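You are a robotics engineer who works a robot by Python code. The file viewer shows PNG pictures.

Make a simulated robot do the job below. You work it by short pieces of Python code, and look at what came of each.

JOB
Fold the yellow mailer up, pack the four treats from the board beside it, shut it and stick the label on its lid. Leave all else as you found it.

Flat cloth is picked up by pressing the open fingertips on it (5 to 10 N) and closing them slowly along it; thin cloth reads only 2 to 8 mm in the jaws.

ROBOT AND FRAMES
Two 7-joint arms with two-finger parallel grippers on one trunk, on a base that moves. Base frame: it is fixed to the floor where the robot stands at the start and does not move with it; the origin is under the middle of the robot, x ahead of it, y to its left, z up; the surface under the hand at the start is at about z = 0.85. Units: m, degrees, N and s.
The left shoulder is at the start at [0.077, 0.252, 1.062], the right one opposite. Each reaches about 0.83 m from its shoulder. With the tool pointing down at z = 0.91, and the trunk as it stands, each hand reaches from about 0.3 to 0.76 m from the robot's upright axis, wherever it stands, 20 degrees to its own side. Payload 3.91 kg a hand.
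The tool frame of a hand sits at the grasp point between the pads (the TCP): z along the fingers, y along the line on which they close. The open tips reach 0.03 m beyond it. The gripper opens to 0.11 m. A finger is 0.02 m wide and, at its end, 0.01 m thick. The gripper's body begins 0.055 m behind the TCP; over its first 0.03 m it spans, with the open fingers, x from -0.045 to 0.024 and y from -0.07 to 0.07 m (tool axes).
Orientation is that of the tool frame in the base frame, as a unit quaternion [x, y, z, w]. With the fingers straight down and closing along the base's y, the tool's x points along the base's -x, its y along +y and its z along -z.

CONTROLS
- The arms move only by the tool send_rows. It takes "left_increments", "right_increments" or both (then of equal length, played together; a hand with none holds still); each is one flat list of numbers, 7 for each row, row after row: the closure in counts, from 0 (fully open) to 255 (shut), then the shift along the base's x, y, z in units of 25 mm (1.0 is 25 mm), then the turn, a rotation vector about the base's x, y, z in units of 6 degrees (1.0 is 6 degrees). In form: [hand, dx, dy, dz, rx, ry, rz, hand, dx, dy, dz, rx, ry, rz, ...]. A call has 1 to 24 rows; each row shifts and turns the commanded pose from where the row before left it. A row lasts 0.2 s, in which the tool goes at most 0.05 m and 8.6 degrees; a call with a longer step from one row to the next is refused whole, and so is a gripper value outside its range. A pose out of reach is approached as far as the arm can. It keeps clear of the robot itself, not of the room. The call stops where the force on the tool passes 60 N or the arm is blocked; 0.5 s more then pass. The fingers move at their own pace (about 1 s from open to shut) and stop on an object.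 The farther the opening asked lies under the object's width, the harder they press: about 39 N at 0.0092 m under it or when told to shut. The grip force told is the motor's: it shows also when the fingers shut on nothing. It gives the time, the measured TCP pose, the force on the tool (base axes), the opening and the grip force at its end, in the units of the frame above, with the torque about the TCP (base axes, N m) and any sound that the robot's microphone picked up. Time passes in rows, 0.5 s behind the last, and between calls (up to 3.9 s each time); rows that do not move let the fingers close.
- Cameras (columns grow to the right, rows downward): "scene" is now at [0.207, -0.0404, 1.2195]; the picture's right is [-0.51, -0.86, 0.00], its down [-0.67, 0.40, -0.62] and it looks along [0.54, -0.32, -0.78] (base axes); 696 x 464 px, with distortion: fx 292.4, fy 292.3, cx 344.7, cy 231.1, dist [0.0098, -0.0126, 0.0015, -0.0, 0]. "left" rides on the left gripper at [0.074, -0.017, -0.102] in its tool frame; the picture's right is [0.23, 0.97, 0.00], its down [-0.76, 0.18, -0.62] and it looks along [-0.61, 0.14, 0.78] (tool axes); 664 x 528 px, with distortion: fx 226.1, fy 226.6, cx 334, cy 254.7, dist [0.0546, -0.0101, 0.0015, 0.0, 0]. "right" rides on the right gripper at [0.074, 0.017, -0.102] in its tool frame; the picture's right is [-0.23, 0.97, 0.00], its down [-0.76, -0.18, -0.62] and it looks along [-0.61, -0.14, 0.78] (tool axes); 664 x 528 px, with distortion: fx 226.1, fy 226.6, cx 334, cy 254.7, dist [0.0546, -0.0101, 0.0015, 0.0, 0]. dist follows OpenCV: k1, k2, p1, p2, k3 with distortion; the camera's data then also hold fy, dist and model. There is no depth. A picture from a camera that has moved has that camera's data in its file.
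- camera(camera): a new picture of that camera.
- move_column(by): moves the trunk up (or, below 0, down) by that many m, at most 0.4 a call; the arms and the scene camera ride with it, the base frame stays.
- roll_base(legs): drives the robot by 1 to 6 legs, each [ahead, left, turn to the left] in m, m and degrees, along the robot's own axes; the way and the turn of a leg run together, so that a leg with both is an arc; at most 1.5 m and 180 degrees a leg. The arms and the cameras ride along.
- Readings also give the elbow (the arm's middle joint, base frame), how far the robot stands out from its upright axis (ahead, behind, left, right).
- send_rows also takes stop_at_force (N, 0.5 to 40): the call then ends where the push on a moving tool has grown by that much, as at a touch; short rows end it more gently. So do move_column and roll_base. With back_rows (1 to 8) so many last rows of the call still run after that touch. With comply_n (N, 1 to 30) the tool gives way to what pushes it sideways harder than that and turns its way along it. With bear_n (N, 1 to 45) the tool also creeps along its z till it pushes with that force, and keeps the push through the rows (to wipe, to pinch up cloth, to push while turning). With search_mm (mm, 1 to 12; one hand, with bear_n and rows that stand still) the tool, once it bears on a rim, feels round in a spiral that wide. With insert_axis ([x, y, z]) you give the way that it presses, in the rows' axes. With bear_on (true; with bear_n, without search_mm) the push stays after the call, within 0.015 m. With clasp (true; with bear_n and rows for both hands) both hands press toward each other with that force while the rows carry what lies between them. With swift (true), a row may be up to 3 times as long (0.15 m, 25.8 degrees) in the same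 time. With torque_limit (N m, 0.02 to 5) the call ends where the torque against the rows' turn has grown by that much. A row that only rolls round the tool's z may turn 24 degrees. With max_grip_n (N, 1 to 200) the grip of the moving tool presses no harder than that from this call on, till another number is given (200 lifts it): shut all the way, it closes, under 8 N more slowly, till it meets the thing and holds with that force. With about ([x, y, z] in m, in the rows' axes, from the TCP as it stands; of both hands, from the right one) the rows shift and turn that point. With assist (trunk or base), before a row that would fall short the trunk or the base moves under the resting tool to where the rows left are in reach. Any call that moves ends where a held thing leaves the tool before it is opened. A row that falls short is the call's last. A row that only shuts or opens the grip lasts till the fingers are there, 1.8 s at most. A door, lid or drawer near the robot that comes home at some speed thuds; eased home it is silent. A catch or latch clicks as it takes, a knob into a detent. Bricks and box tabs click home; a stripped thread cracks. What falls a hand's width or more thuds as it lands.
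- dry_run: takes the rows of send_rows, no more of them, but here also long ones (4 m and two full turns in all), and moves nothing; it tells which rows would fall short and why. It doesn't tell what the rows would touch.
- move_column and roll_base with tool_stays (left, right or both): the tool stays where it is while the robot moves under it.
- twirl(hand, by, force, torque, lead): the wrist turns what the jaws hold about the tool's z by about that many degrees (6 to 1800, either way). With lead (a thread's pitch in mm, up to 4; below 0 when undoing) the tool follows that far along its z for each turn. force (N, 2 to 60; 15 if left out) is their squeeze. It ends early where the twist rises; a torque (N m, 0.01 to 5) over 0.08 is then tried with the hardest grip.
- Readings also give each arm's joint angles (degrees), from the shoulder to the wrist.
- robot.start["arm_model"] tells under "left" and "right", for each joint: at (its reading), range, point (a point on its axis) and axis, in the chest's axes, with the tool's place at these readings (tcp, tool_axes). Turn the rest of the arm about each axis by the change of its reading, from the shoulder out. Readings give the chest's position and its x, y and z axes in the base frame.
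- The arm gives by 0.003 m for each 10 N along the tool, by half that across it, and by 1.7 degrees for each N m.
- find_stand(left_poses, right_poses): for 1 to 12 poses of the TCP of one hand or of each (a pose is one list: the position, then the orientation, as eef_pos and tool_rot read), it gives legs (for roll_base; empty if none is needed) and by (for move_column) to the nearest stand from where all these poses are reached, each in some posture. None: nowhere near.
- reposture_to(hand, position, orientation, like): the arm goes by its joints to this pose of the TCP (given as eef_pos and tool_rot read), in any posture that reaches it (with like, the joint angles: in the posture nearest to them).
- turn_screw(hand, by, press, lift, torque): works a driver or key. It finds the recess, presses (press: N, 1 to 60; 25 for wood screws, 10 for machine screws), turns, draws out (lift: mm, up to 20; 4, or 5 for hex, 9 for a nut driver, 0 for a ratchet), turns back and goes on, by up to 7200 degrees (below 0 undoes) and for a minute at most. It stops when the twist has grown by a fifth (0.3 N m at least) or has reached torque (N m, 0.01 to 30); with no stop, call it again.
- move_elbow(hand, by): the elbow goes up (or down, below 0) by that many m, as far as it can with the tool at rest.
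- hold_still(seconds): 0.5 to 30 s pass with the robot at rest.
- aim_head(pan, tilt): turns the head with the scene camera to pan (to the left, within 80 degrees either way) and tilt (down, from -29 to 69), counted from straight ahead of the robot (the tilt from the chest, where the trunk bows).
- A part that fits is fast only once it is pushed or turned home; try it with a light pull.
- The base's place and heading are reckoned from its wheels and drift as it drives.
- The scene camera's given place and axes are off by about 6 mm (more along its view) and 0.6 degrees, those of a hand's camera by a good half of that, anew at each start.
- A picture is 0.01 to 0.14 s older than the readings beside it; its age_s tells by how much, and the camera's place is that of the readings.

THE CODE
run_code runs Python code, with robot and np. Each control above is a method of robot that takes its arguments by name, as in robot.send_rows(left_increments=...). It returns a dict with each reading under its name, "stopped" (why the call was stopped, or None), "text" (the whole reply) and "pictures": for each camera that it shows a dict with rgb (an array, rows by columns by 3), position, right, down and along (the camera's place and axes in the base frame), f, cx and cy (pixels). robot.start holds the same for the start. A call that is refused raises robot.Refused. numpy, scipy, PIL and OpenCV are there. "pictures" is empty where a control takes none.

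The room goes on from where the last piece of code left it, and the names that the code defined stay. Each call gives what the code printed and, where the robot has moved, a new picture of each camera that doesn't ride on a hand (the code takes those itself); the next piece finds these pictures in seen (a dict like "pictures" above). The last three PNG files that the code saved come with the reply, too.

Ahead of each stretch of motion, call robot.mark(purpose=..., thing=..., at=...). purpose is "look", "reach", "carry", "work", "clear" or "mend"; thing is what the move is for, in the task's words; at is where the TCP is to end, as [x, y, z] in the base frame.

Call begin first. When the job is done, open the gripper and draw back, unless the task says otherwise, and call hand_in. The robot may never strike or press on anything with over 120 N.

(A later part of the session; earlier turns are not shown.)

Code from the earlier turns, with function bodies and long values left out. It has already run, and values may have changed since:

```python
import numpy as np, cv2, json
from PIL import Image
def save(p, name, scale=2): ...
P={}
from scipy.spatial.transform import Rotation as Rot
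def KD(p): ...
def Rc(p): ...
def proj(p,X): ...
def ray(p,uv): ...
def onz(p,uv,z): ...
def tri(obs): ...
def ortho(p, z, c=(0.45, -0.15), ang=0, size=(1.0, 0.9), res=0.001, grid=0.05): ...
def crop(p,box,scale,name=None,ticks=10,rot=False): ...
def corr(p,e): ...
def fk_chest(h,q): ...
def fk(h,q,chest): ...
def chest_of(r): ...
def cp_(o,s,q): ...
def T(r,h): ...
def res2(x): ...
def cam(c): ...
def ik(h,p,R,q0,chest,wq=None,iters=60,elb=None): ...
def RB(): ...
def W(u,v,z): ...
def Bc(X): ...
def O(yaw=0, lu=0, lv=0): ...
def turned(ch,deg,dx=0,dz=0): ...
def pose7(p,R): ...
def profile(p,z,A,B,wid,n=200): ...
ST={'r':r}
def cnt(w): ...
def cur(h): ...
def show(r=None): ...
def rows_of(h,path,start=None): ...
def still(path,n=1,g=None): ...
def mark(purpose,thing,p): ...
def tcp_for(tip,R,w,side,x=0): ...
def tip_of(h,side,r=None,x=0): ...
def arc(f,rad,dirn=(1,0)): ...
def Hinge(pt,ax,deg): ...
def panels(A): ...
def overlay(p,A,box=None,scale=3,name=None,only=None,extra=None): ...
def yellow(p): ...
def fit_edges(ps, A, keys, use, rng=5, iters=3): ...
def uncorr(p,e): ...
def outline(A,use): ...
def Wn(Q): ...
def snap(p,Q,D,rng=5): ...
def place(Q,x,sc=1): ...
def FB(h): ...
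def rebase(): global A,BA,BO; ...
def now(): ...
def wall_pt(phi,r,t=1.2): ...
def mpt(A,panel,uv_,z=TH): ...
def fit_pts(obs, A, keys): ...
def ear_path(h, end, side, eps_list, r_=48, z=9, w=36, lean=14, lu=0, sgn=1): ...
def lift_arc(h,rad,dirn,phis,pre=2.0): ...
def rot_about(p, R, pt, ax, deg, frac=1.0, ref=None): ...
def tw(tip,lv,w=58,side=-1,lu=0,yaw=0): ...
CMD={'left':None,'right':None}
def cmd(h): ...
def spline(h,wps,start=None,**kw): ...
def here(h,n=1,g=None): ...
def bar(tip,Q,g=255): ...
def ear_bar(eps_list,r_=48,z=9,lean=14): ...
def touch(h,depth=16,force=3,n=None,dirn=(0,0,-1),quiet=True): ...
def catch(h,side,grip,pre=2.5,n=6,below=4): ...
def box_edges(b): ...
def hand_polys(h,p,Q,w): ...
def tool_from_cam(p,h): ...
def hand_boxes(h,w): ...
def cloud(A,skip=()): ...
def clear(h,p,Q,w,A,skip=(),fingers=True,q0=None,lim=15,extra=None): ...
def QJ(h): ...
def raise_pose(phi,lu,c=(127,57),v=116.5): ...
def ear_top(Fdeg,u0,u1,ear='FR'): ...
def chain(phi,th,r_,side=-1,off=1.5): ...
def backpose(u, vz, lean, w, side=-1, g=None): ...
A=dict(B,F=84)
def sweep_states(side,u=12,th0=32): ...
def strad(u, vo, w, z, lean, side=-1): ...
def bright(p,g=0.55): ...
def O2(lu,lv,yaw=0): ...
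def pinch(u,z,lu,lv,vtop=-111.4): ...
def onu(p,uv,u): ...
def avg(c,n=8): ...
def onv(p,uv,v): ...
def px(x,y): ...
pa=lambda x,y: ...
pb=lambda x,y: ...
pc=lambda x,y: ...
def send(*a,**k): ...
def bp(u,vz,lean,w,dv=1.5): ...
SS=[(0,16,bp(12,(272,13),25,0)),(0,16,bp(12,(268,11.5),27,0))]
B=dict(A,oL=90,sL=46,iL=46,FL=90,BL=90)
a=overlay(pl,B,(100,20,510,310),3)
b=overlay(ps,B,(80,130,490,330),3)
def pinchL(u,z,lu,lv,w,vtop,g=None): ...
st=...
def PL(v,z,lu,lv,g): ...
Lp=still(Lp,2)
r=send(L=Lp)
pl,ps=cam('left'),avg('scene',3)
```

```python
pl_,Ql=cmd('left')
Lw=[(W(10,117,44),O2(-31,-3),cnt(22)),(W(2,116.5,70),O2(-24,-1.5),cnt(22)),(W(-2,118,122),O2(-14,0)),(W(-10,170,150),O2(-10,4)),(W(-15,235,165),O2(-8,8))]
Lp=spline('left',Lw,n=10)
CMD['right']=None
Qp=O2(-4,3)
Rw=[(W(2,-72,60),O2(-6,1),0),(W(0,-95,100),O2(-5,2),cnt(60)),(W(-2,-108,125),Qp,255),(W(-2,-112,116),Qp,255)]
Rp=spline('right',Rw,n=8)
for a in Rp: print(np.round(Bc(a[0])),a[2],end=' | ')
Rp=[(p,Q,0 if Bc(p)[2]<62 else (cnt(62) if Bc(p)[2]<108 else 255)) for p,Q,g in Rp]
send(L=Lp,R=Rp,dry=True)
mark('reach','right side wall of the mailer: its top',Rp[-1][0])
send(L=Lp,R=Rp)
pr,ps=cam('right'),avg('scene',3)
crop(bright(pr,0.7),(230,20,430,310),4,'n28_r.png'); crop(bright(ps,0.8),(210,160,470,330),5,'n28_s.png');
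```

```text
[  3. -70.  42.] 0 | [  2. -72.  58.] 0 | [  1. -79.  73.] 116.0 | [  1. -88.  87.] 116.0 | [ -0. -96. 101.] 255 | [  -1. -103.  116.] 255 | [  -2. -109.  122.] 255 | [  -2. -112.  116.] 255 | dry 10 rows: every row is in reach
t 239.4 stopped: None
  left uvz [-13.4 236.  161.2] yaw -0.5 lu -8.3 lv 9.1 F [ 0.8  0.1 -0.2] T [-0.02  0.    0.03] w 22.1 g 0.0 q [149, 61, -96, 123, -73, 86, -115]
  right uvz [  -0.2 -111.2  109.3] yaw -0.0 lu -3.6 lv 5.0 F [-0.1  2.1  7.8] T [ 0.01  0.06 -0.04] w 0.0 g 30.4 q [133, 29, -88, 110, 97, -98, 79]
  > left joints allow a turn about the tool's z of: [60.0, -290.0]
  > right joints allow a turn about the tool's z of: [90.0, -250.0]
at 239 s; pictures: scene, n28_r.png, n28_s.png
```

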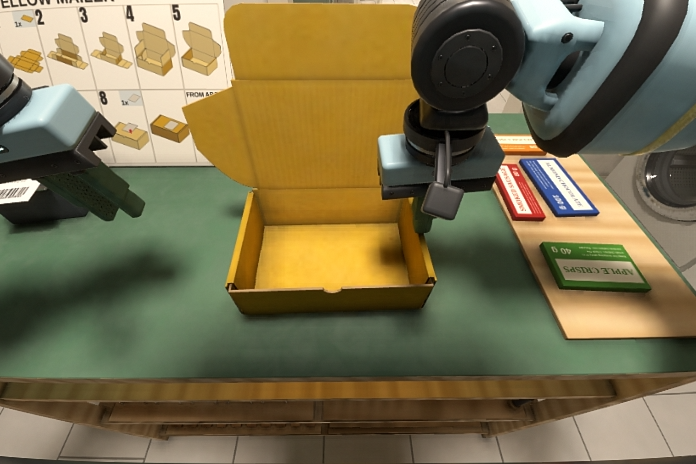

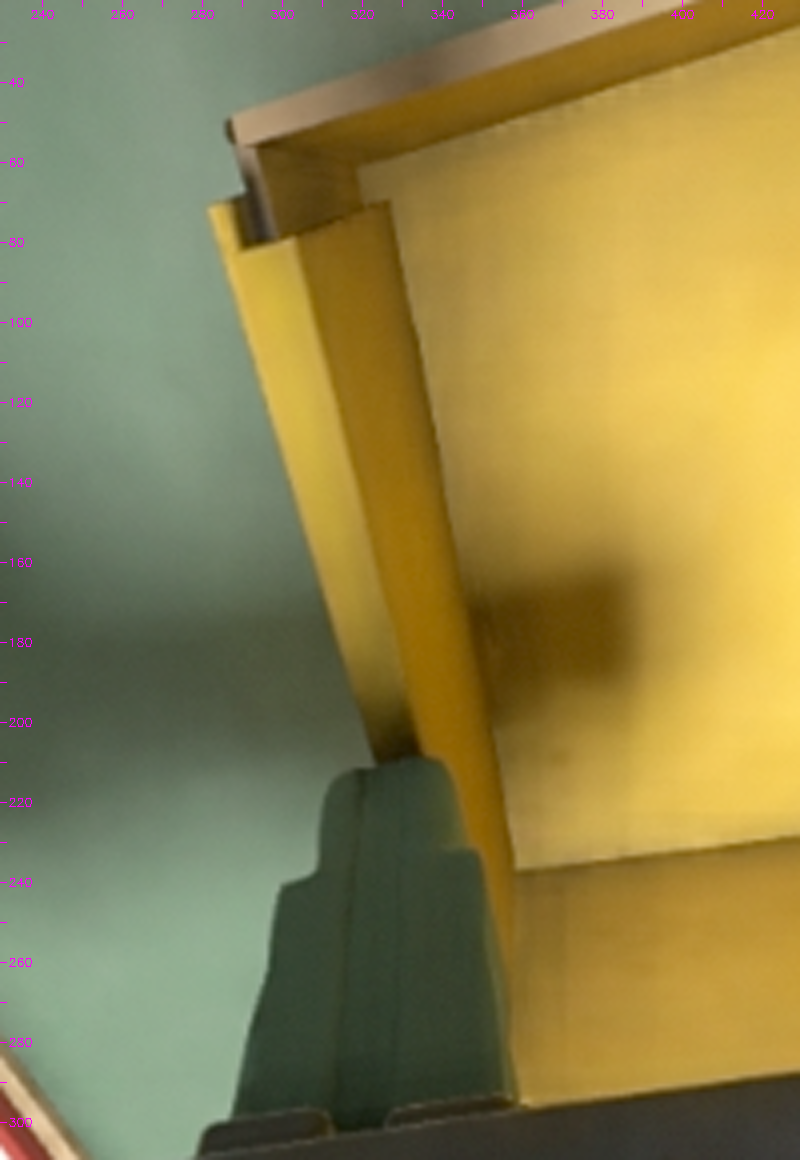

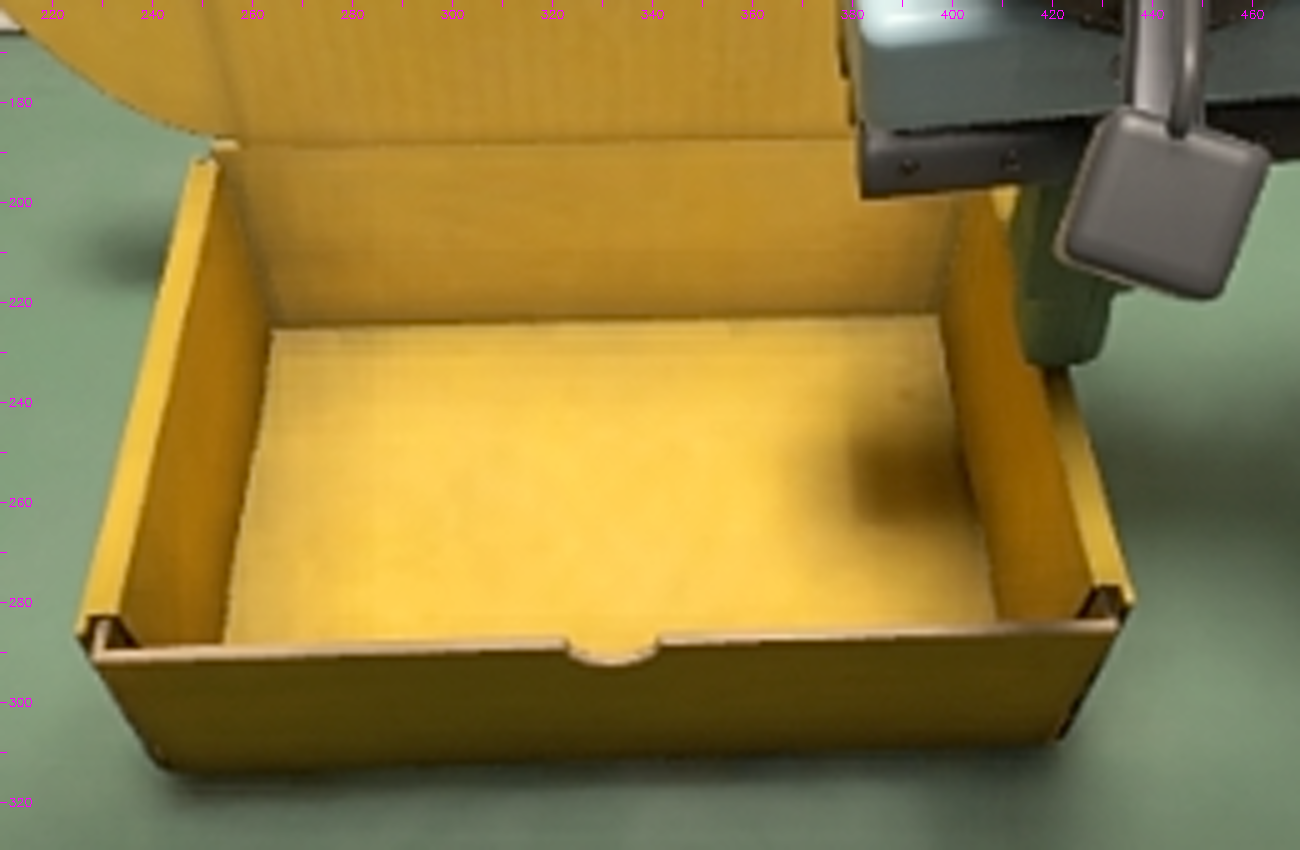

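```python
p,Q=cur('right'); CMD['right']=(p-[0,0,7.8*0.00042],Q); p,Q=cmd('right')
Rp=[(p-[0,0,d/1000],Q,255) for d in (3,6,9,12,14,14)]
mark('work','right inner wall: press its top down',p)
send(R=Rp)
pr,ps=avg('right',3),avg('scene',3)
crop(bright(pr,0.7),(260,30,380,250),6,'n29_r.png'); overlay(bright(ps,0.8),dict(A,oL=90,sL=90,iL=90),(210,160,470,330),5,'n29_s.png',only=['slot0','slot1','slot2','slot3','base']);
```

```text
t 240.7 stopped: None
  left uvz [-14.1 236.9 161.6] yaw -0.5 lu -8.4 lv 9.2 F [ 0.1  1.2 -0.4] T [-0.01  0.02 -0.02] w 22.1 g 0.1 q [149, 61, -96, 123, -73, 86, -115]
  right uvz [  -1.5 -110.   109. ] yaw -0.0 lu -4.0 lv 4.6 F [ 1.2  1.9 37.9] T [ 0.07  0.3  -0.03] w 0.0 g 29.8 q [133, 29, -88, 110, 97, -98, 79]
  > right joints allow a turn about the tool's z of: [90.0, -250.0]
at 241 s; pictures: scene, n29_r.png, n29_s.png
```

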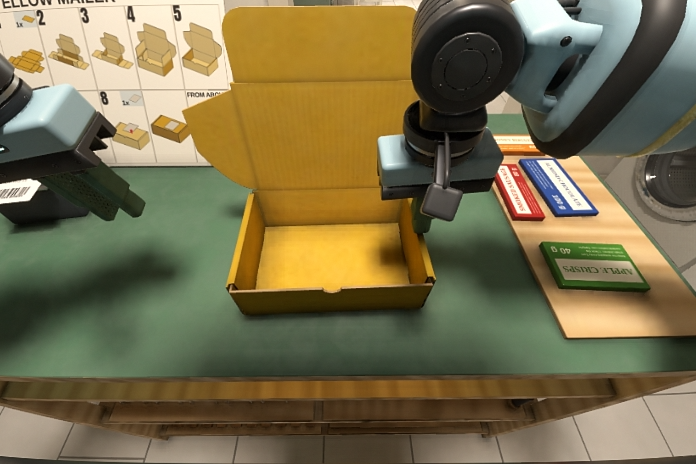

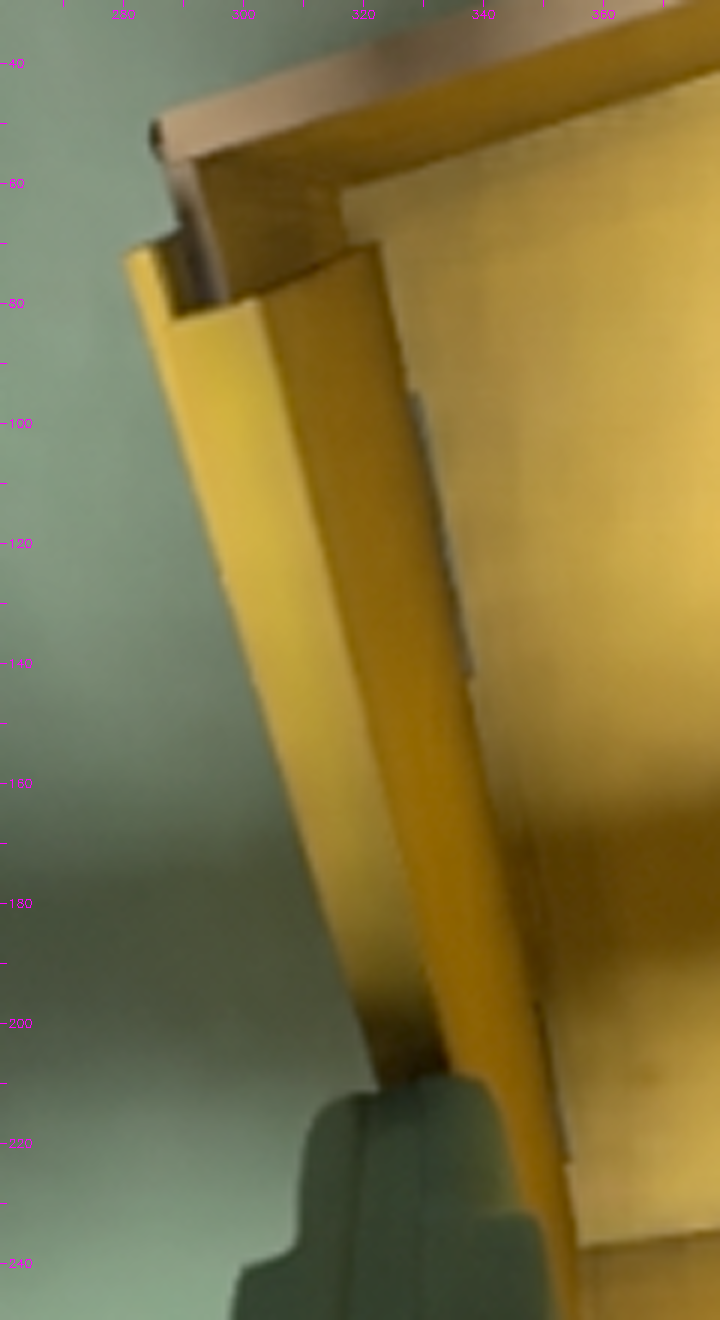

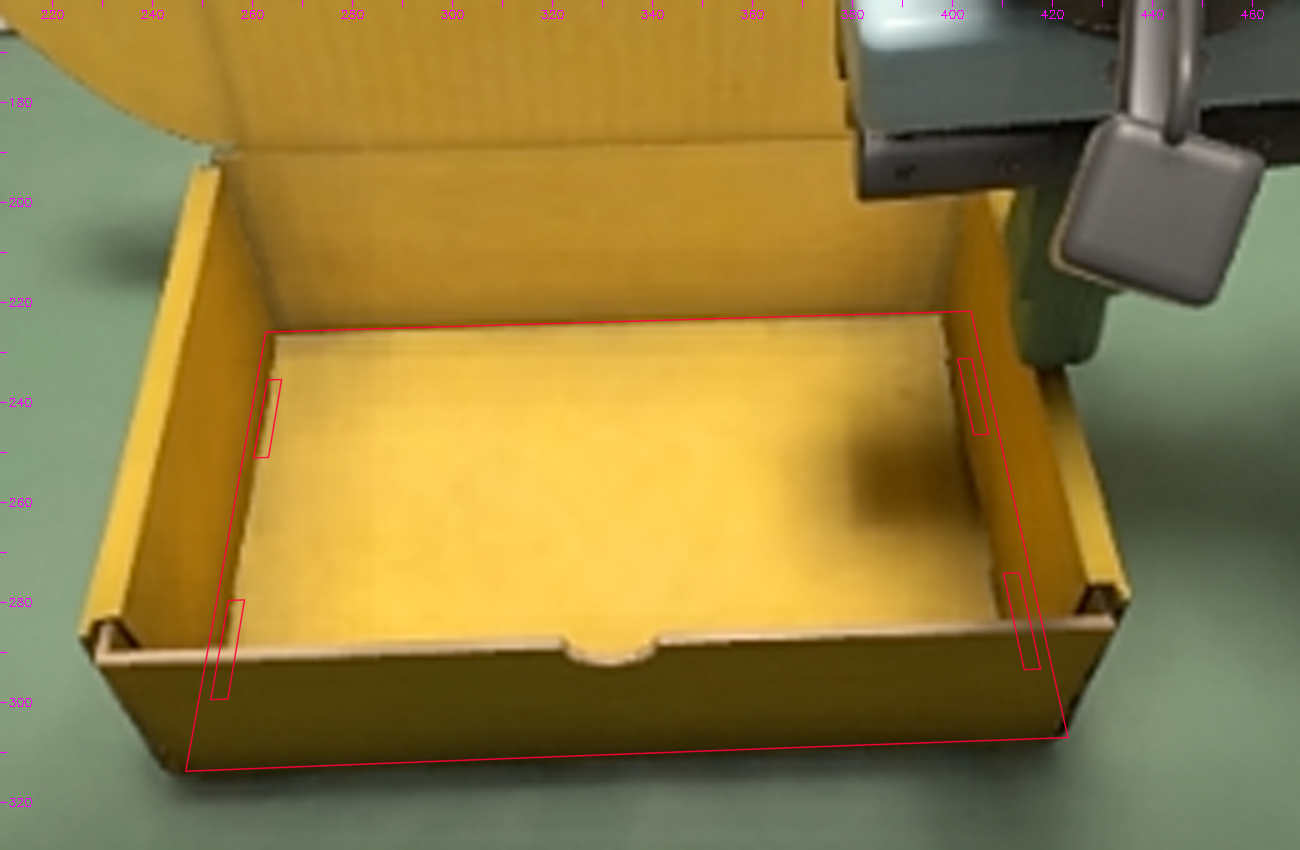

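```python
c=robot.camera(camera='left'); print(c['text'][:600]); print(list(c.keys()))
ps=avg('scene',12)
a=crop(bright(ps,0.6),(220,272,246,298),22,None,ticks=0); b=crop(bright(ps,0.6),(415,266,441,292),22,None,ticks=0)
Image.fromarray(np.hstack([a,b[:,::-1]])).save('n30.png')
# spine tilt from the stored close views
for f,box in (('n15_r.png',(60,560,520,830)),('n27_l.png',(520,520,980,790))):
    im=np.array(Image.open(f).convert('RGB')).astype(float)[box[1]:box[3],box[0]:box[2]]
    im=np.clip((im/160)**0.8*255,0,255).astype(np.uint8); im=cv2.resize(im,None,fx=2.5,fy=2.5,interpolation=cv2.INTER_CUBIC)
    if f[1:3]=='15': top=im[:,::-1]
Image.fromarray(np.vstack([top,im])).save('n30b.png')
```

```text
taken
['stopped', 'text', 'taken', 'pictures']
at 241 s; pictures: n30.png, n30b.png
```

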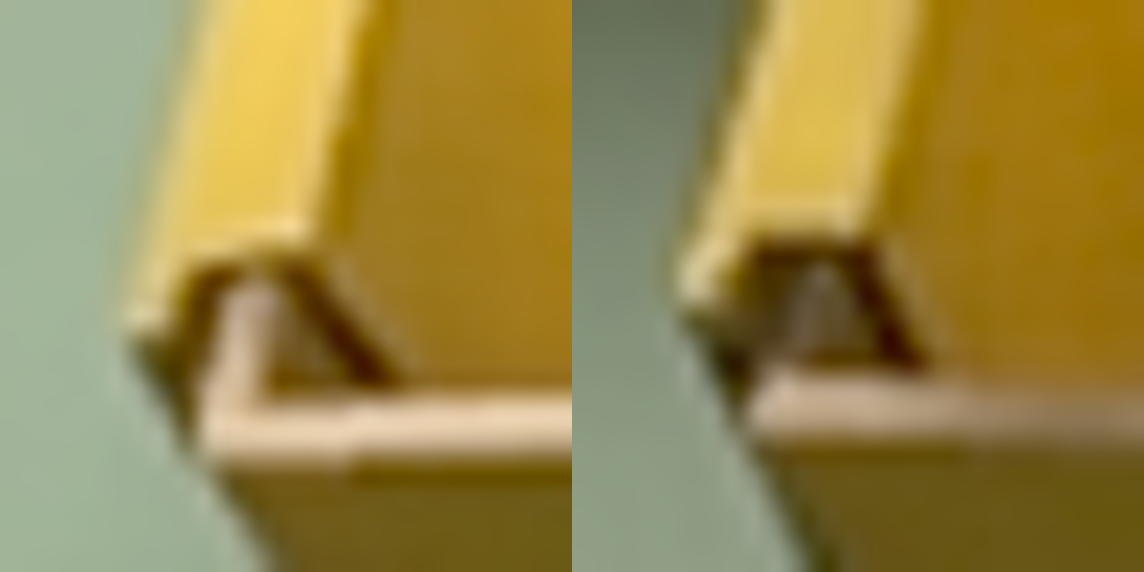

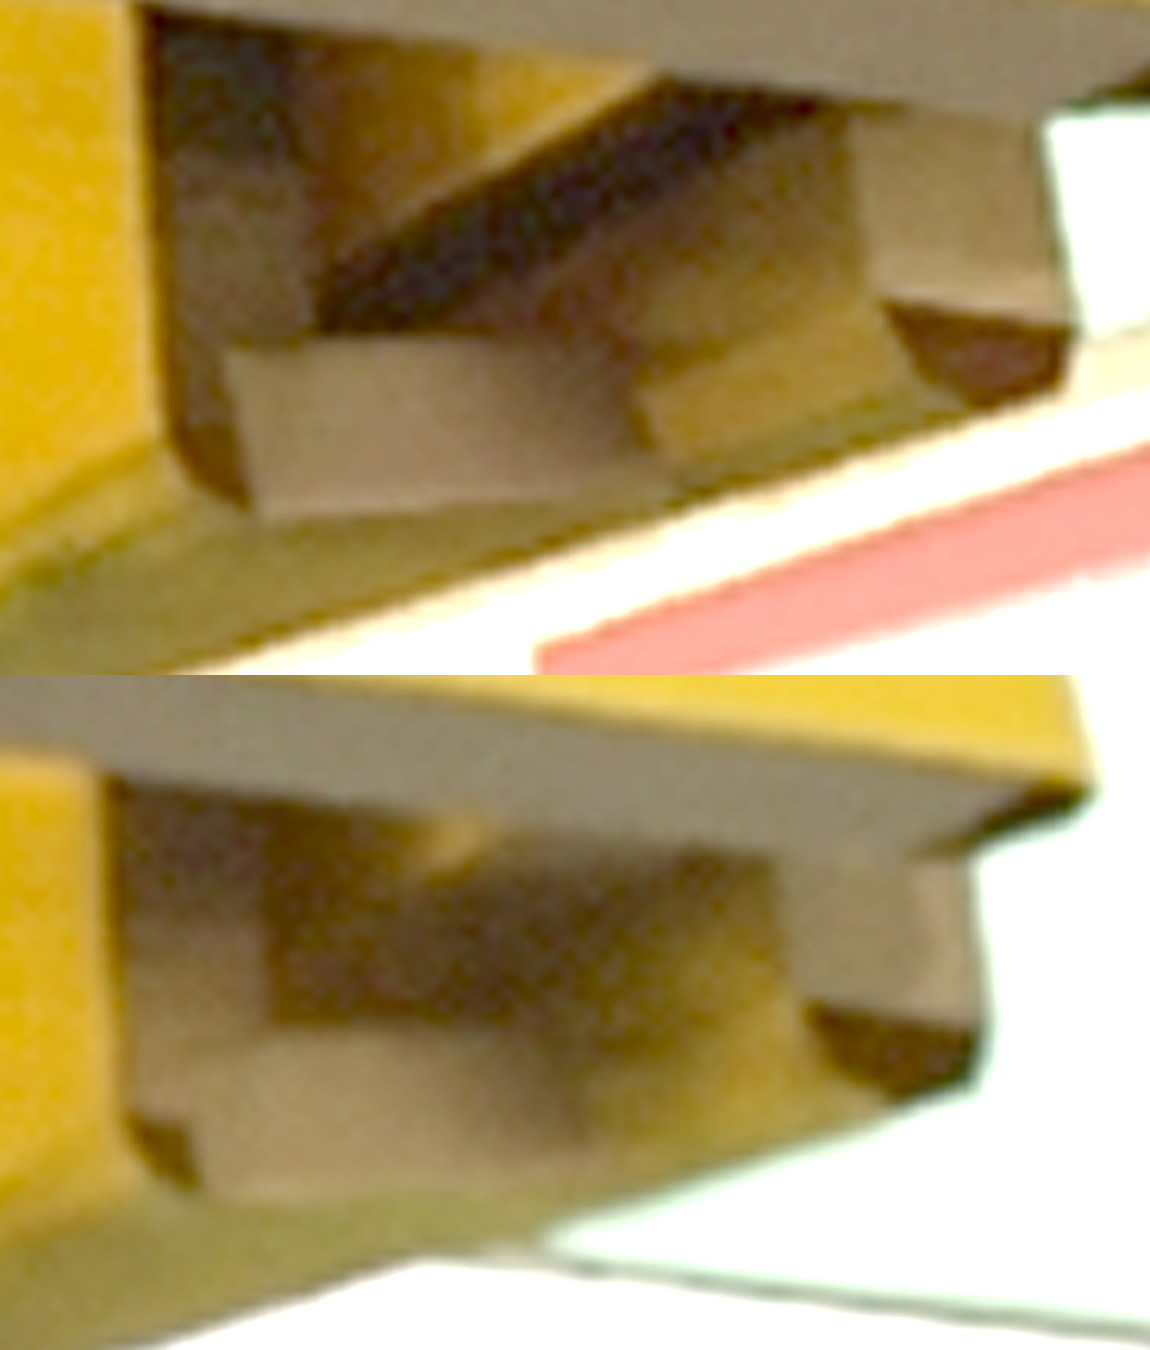

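```python
A.update(oL=90,sL=90,iL=90,FL=90,BL=90)
P['s11']=ps
def orthoB(p,z,c,size,res=0.0005):
    cw=W(c[0],c[1],z); ang=np.degrees(np.arctan2(RB()[1,0],RB()[0,0]))
    return ortho(p,cw[2],c=cw[:2],ang=ang,size=size,res=res,grid=0.05)
a=orthoB(ps,22,(130,-400),(0.3,0.52)); b=orthoB(P['s1'],22,(130,-400),(0.3,0.52)); c=orthoB(P['r1'],22,(130,-400),(0.3,0.52))
Image.fromarray(np.hstack([a,b,c])).save('n31.png')
crop(ps,(480,125,670,305),7,'n31b.png');
```

```text
at 241 s; pictures: n31.png, n31b.png
```

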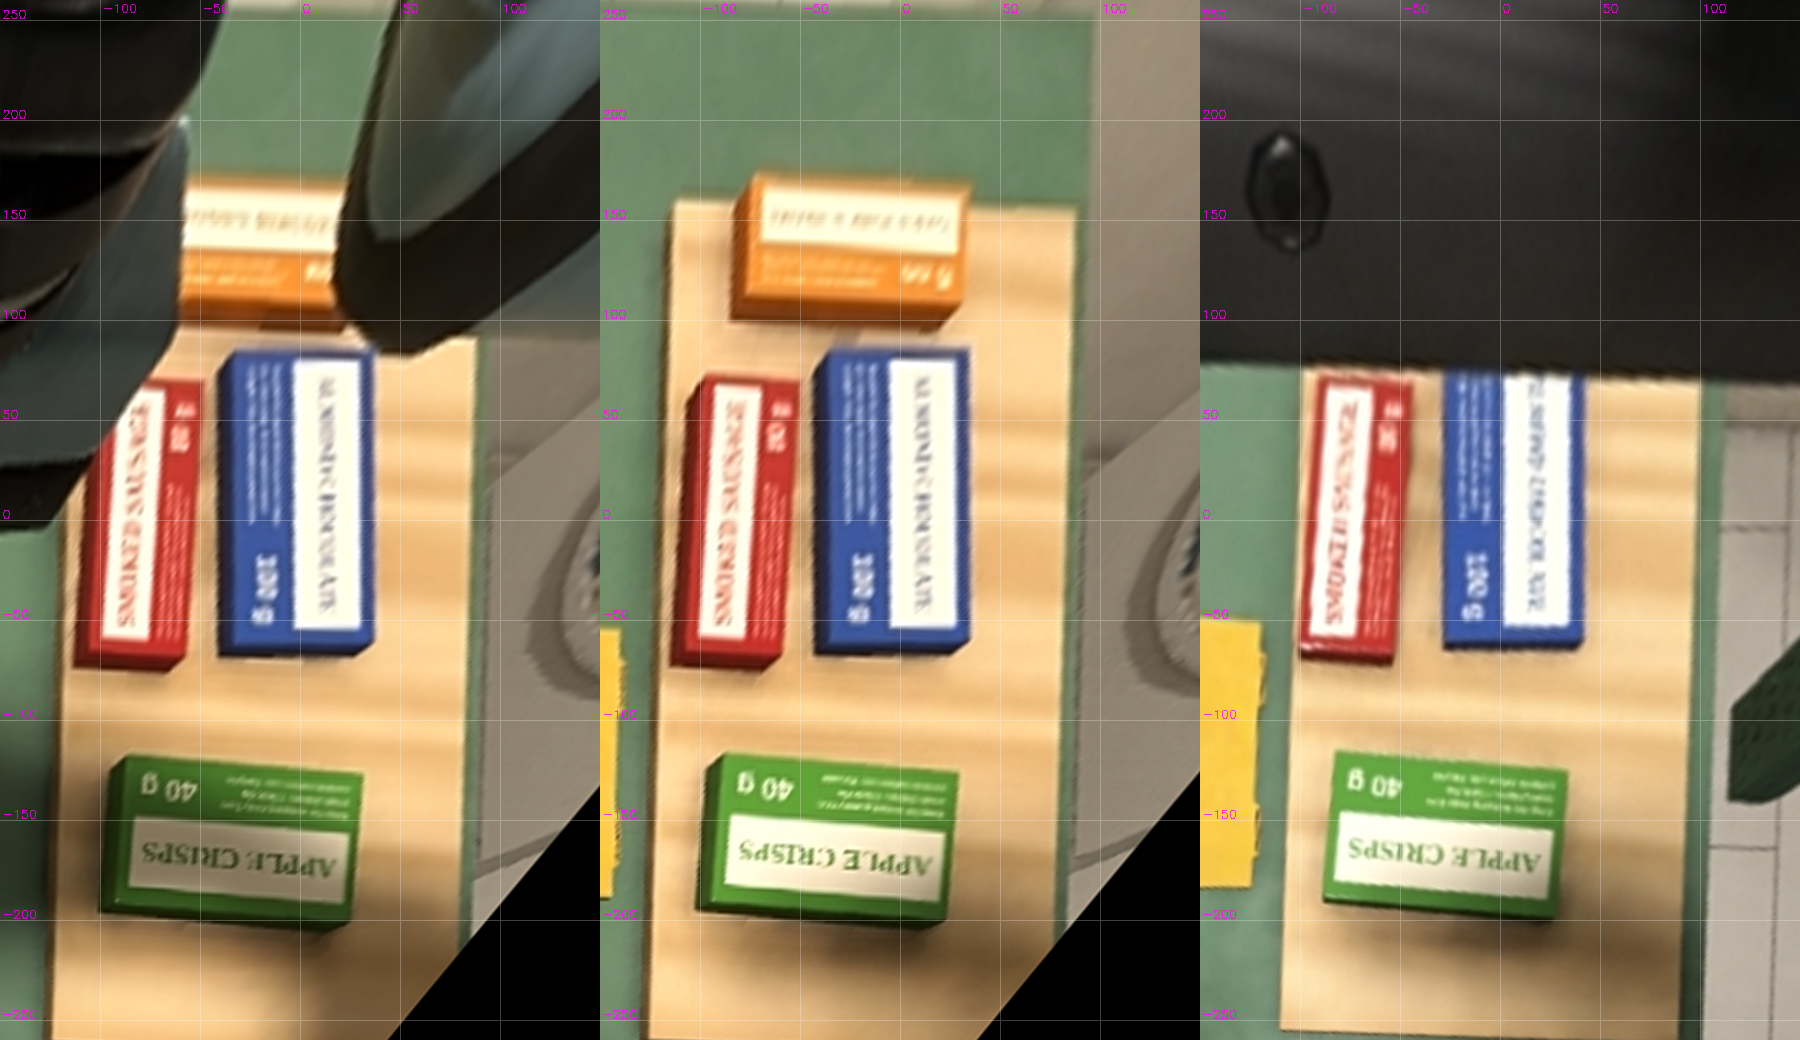

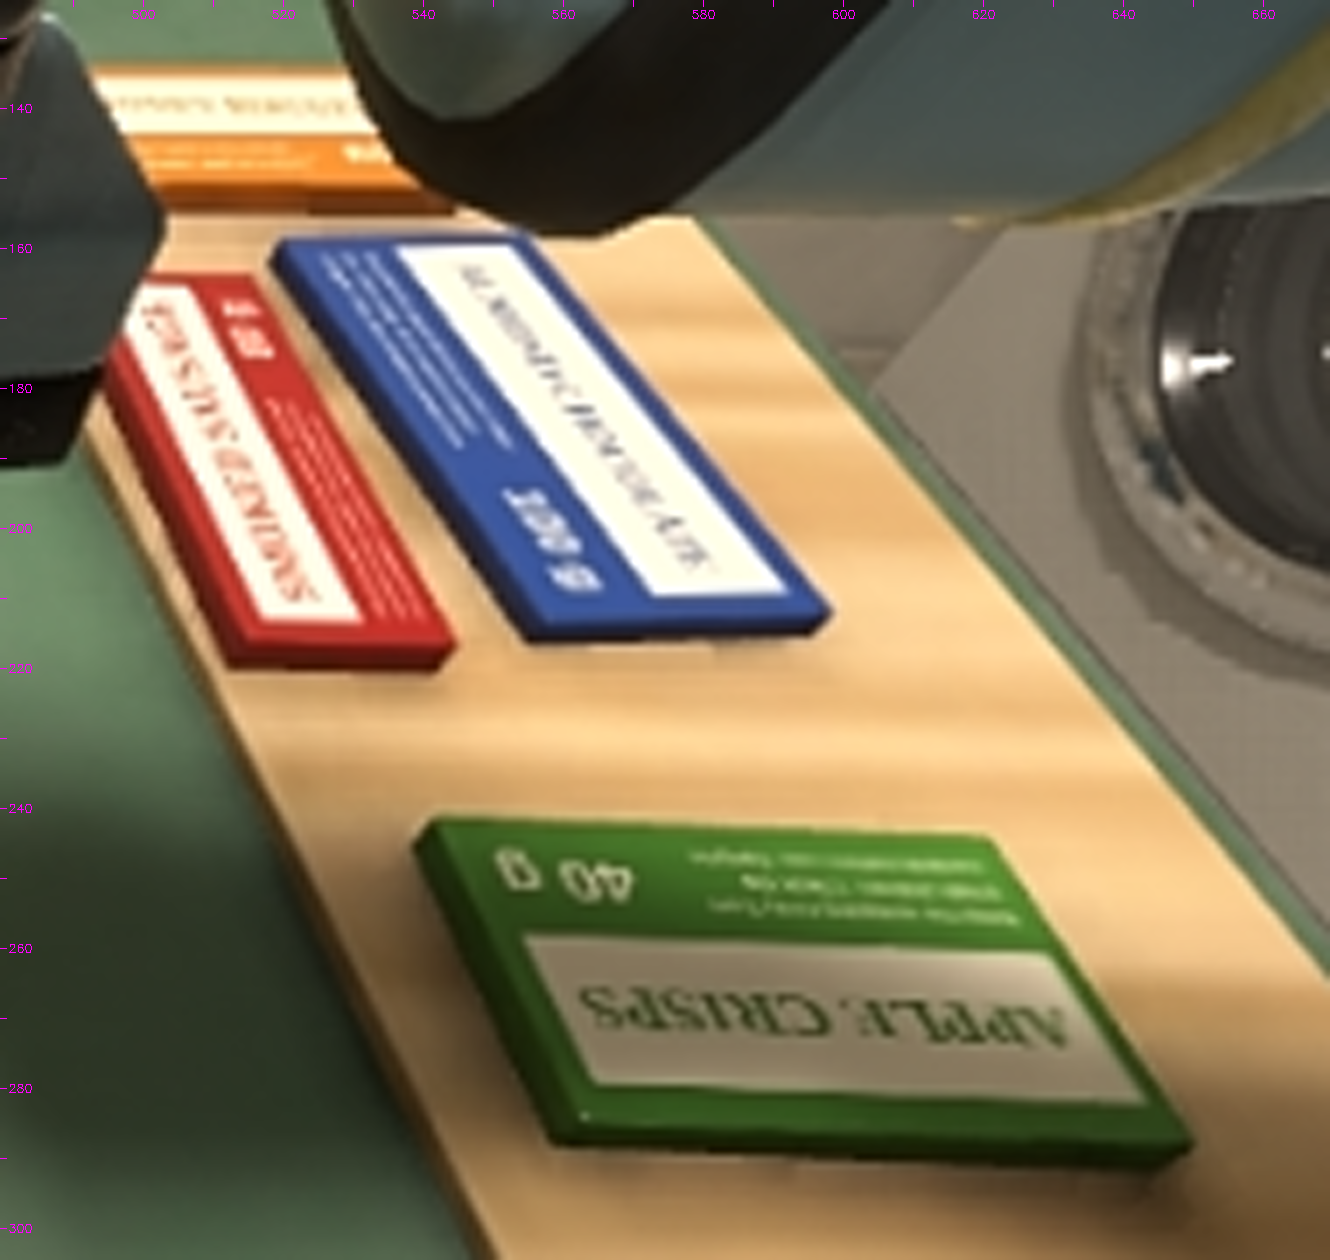

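```python
def from_ortho(p,x,y,z=22,c=(130,-400),size=(0.3,0.52),res=0.0005):
    v=c[1]-(x-size[0]/res/2)*res*1000; u=c[0]+(size[1]/res/2-y)*res*1000
    return proj(p,W(u,v,z)[None])[0]
pairs=dict(g_bl=((126,755),(136,751)),g_br=((363,773),(368,770)),b_fr=((375,641),(384,640)),b_lab=((360,628),(369,626)),r_lab=((148,641),(155,638)),g_lab=((134,816),(139,812)))
for k,(a,b) in pairs.items():
    X,res=tri([(ps,from_ortho(ps,*a)),(P['r1'],from_ortho(P['r1'],*b))]); print(k,np.round(Bc(X),1),np.round(res*1000,1))
px=lambda x,y:(480+x/7-.5,125+y/7-.5)
def height(p,top,bot,ztop):
    X=onz(p,[top],0.85+ztop/1000)[0]; d=ray(p,[bot])[0]; o=np.array(p['position']); t=((X-o)[:2]@d[:2])/(d[:2]@d[:2]); return round(float((X[2]-(o+t*d)[2])*1000),1)
print('green',height(ps,px(1195,1142),px(1160,1170),19),height(ps,px(437,817),px(413,845),19),'blue',height(ps,px(833,612),px(812,634),17),height(ps,px(283,240),px(268,260),17),'red',height(ps,px(458,645),px(436,670),18))
print('orange',height(ps,px(300,185),px(285,213),20))
crop(P['s1'],(480,120,570,170),12,'n32.png');
for name,pose in dict(green=(W(-26,-374,37),O(85)),red=(W(136,-329,37),O(-3)),blue=(W(146,-408,37),O(0)),orange=(W(274,-383,37),O(87))).items():
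    q,ep,er,_=ik('right',*pose,QJ('right'),chest_of(ST['r']),wq=QJ('right'),iters=80); print(name,np.round(q),round(ep*1000,1),round(er,1))
    f=robot.find_stand(right_poses=[list(map(float,np.r_[pose[0],Rot.from_matrix(pose[1]).as_quat()]))]); print(f['text'][:300])
```

```text
g_bl [  17.1 -318.    16.4] [0.4 0.4]
g_br [   6.  -435.    19.2] [0.4 0.4]
b_fr [  74.1 -444.1   16.6] [0.2 0.2]
b_lab [  80.9 -436.4   16.7] [0. 0.]
r_lab [  73.4 -327.6   18.1] [0.3 0.3]
g_lab [ -15.4 -319.6   19.2] [0.7 0.7]
green 9.9 10.2 blue 7.7 7.3 red 9.1
orange 9.6
green [126.  72. -92. 116.  92. -91. -43.] 0.0 0.0
legs: []
by: 0.0
red [125.  44. -92.  78.  92. -90.  35.] 0.0 0.0
legs: [[0.0, 0.0, 15.0]]
by: 0.0
blue [125.  47. -92.  69.  92. -91.  19.] 0.0 0.0
legs: [[0.0, 0.0, 15.0]]
by: 0.0
orange [124.  14. -93.  10.  94. -89. -93.] 30.7 2.2
legs: [[0.0, -0.15, 0.0], [0.0, 0.0, 60.0]]
by: 0.0
at 241 s; pictures: scene, n32.png
```

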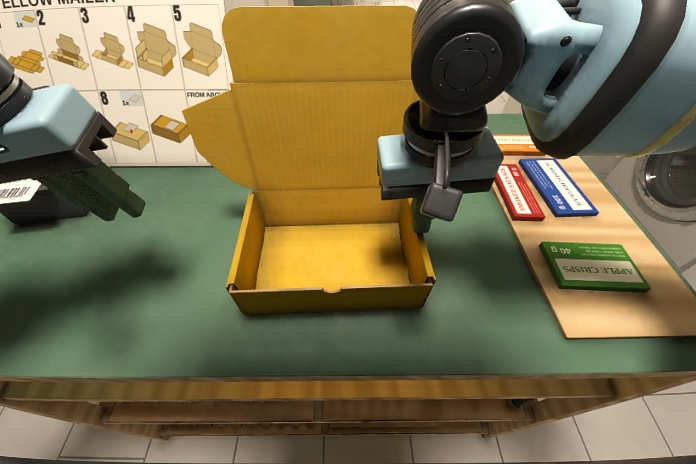

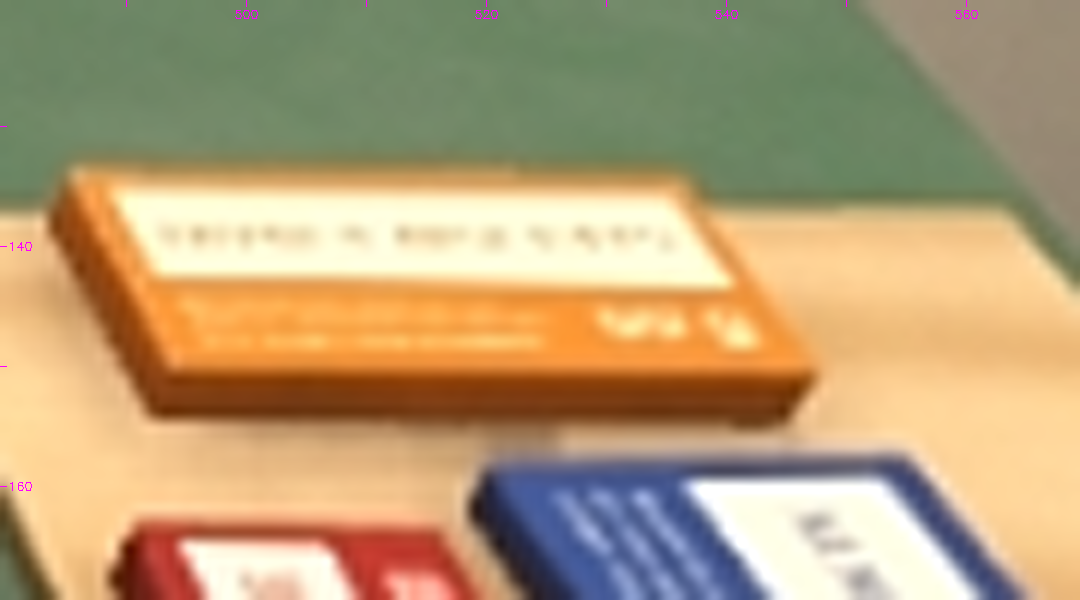

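```python
for name,pose in dict(blue=(W(146,-408,37),O(0)),orange=(W(274,-383,37),O(87))).items():
    Rp=spline('right',[(W(0,-200,150),O(0),0),(pose[0]+[0,0,0.06],pose[1]),pose],n=18)
    send(R=Rp,dry=True)
print(ST['r']['text'][-330:])
print(np.round(Bc(np.array(ST['r']['chest position']))), np.round(Bc(np.array([0.0309,-0.0032,0.85]))))
```

```text
dry 18 rows: every row is in reach
dry 18 rows: right hand would fall short: row 15, 16 (row 15: the arm is stretched; short by 0.028 m and 7.0 degrees; no clear posture reaches the last pose from here; it does with the base 0.1 m ahead and 0.0 to the left; it does with the tool turned by [-11.0, -28.0, 0.0] degrees about the base axes; with assist the robot looks for a place from which the rows are in reach)
 the tool's z of: [90.0, -250.0]
trunk travel left (down, up): [-0.323, 0.191]
robot x, y, heading: [0.0309, -0.0032, -20.7]
stands out: [0.502, 0.313, 0.597, 0.445]
chest position: [0.0886, -0.0252, 1.0733]
chest axes: [[0.7923, -0.2992, -0.5317], [0.3529, 0.9357, -0.0006], [0.4977, -0.1872, 0.8469]]
head pan, tilt: [0.0, 49.9]
[-400.    7.  223.] [-461.    9.    0.]
at 241 s; pictures: scene
```

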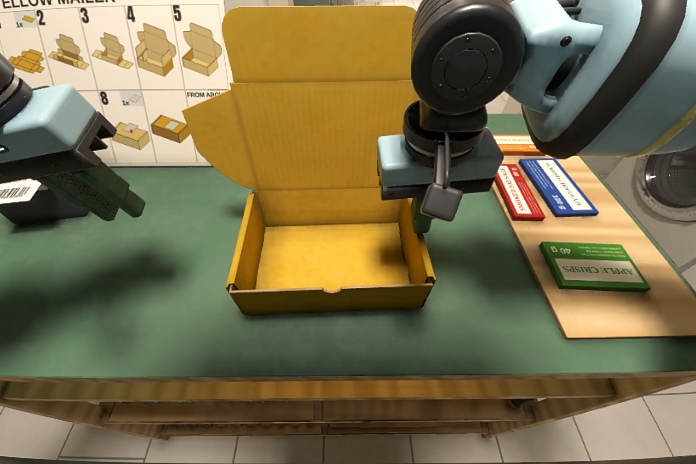

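```python
wp=[(W(-1,-112,112),O2(-4,4),255),(W(0,-140,135),O2(-3,3),255),(W(35,-290,120),O(0),cnt(81)),(W(125,-395,85),O(0)),(W(146,-408,66),O(0))]
Rp=spline('right',wp,vmax=42)
Rp=[(p,Q,255 if i<2 else cnt(81)) for i,(p,Q,g) in enumerate(Rp)]
mark('reach','blue treat (chocolate)',W(146,-408,40))
send(R=Rp); CMD['right']=None
pr,ps=avg('right',2),avg('scene',2)
Image.fromarray(cv2.resize(bright(pr,0.8)['rgb'][:340],None,fx=2,fy=2,interpolation=cv2.INTER_CUBIC)).save('n33.png')
Image.fromarray(orthoB(pr,17,(130,-400),(0.3,0.3),0.0003)).save('n33b.png')
```

```text
t 243.6 stopped: None
  left uvz [-12.4 235.7 161.9] yaw -0.5 lu -8.3 lv 9.1 F [-0.2  0.9 -0.4] T [0.01 0.01 0.  ] w 22.1 g 0.0 q [150, 61, -97, 123, -73, 86, -115]
  right uvz [ 145.5 -411.9   64.7] yaw 0.2 lu 0.1 lv 0.1 F [ 0.5 -0.2 -0.4] T [-0.01 -0.    0.  ] w 80.8 g 0.0 q [125, 48, -87, 68, 90, -95, 19]
  > right joints allow a turn about the tool's z of: [150.0, -190.0]
at 244 s; pictures: scene, n33.png, n33b.png
```

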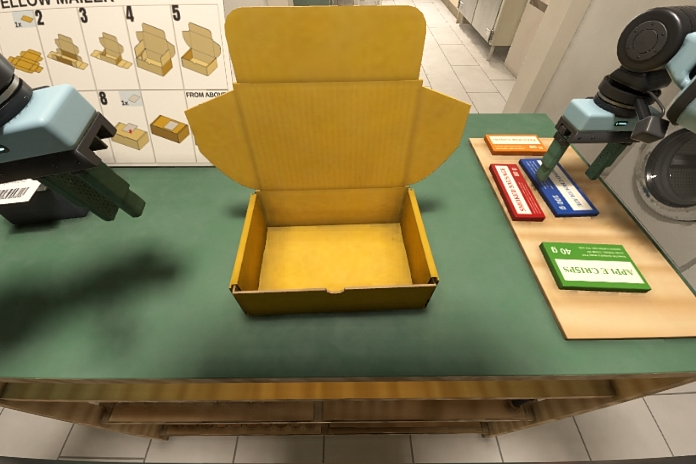

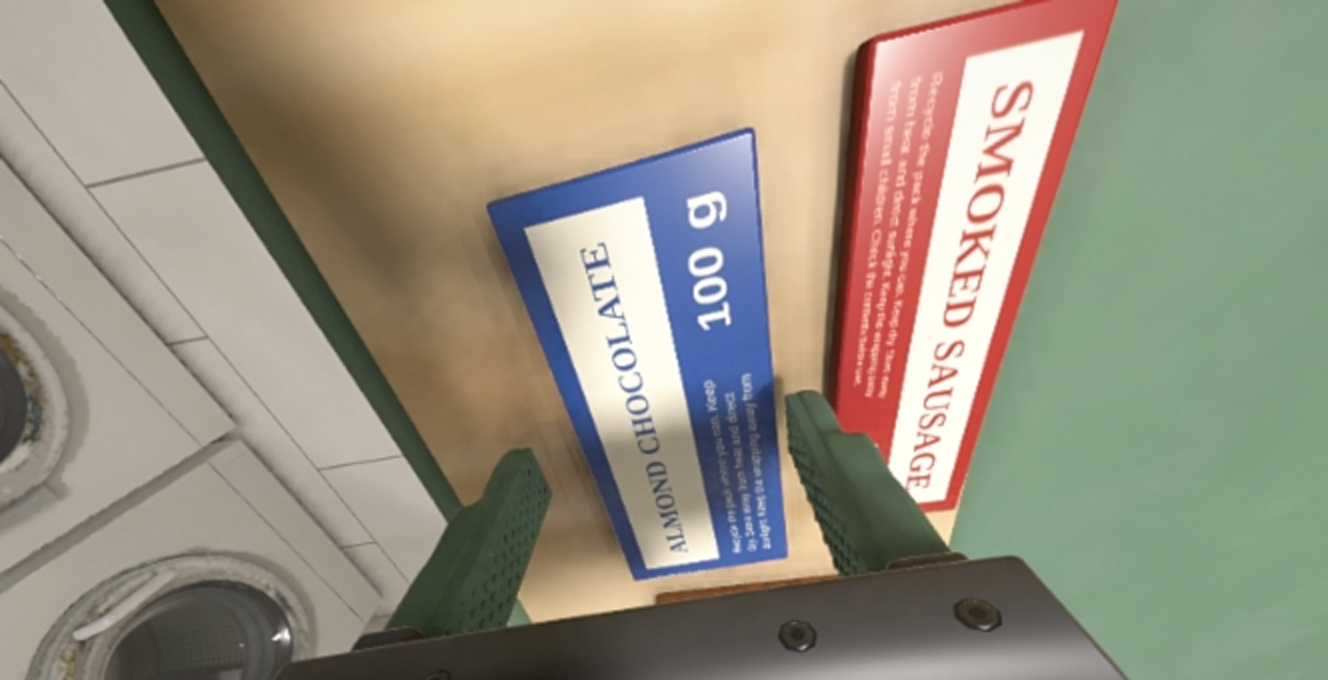

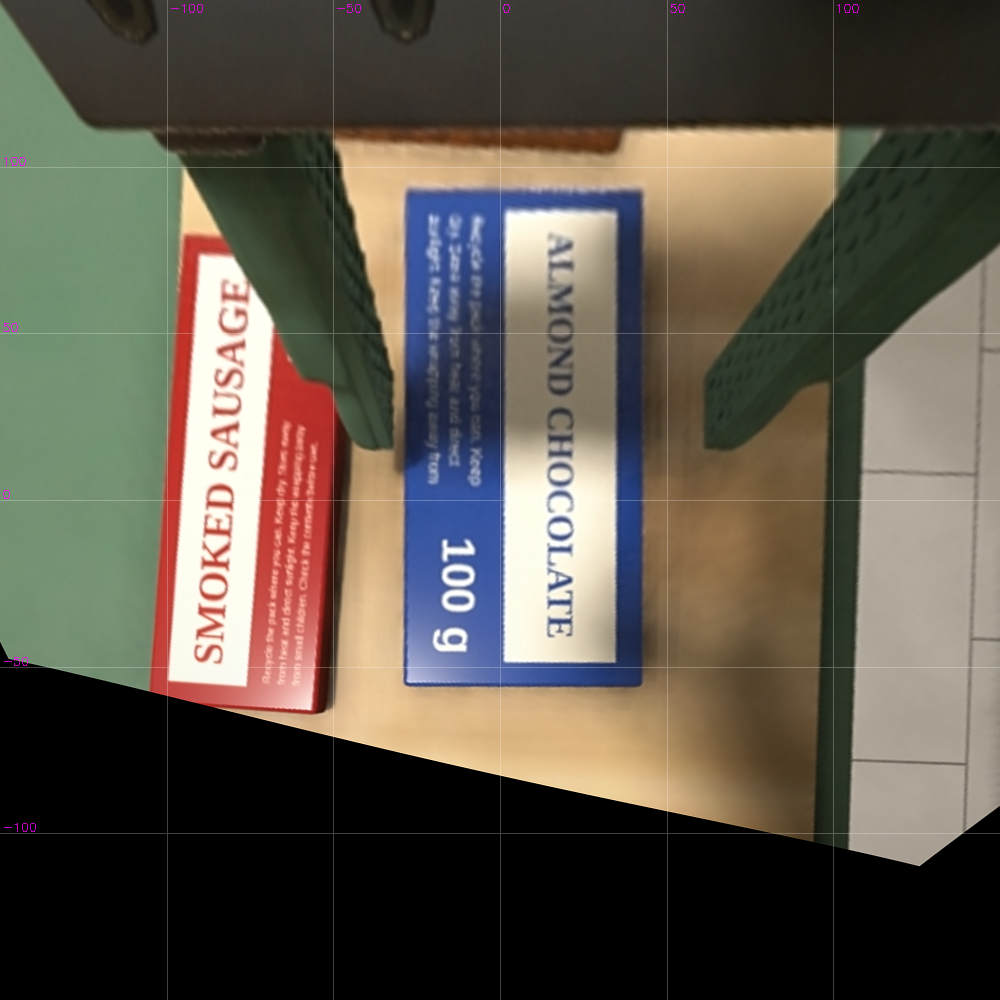

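```python
Rp=spline('right',[(W(148.5,-407.5,54),O(0)),(W(148.5,-407,39.3),O(0))],n=4)
Rp=[(p,Q,cnt(81)) for p,Q,g in Rp]; Rp=still(Rp,1)+still(Rp,2,cnt(65))[-2:]
send(R=Rp)
crop(bright(cam('right'),0.8),(200,50,500,310),4,'n34.png');
```

```text
t 245.4 stopped: None
  left uvz [-12.4 235.7 161.7] yaw -0.5 lu -8.3 lv 9.1 F [ 0.4  0.3 -0.2] T [-0.01  0.01  0.01] w 22.1 g 0.0 q [151, 61, -97, 123, -72, 86, -115]
  right uvz [ 147.9 -405.8   39.4] yaw -0.4 lu -0.0 lv 0.1 F [ 0.3 -0.9  0.3] T [-0.03 -0.    0.  ] w 71.4 g 25.3 q [124, 47, -90, 69, 90, -92, 20]
  > right joints allow a turn about the tool's z of: [150.0, -190.0]
at 245 s; pictures: scene, n34.png
```

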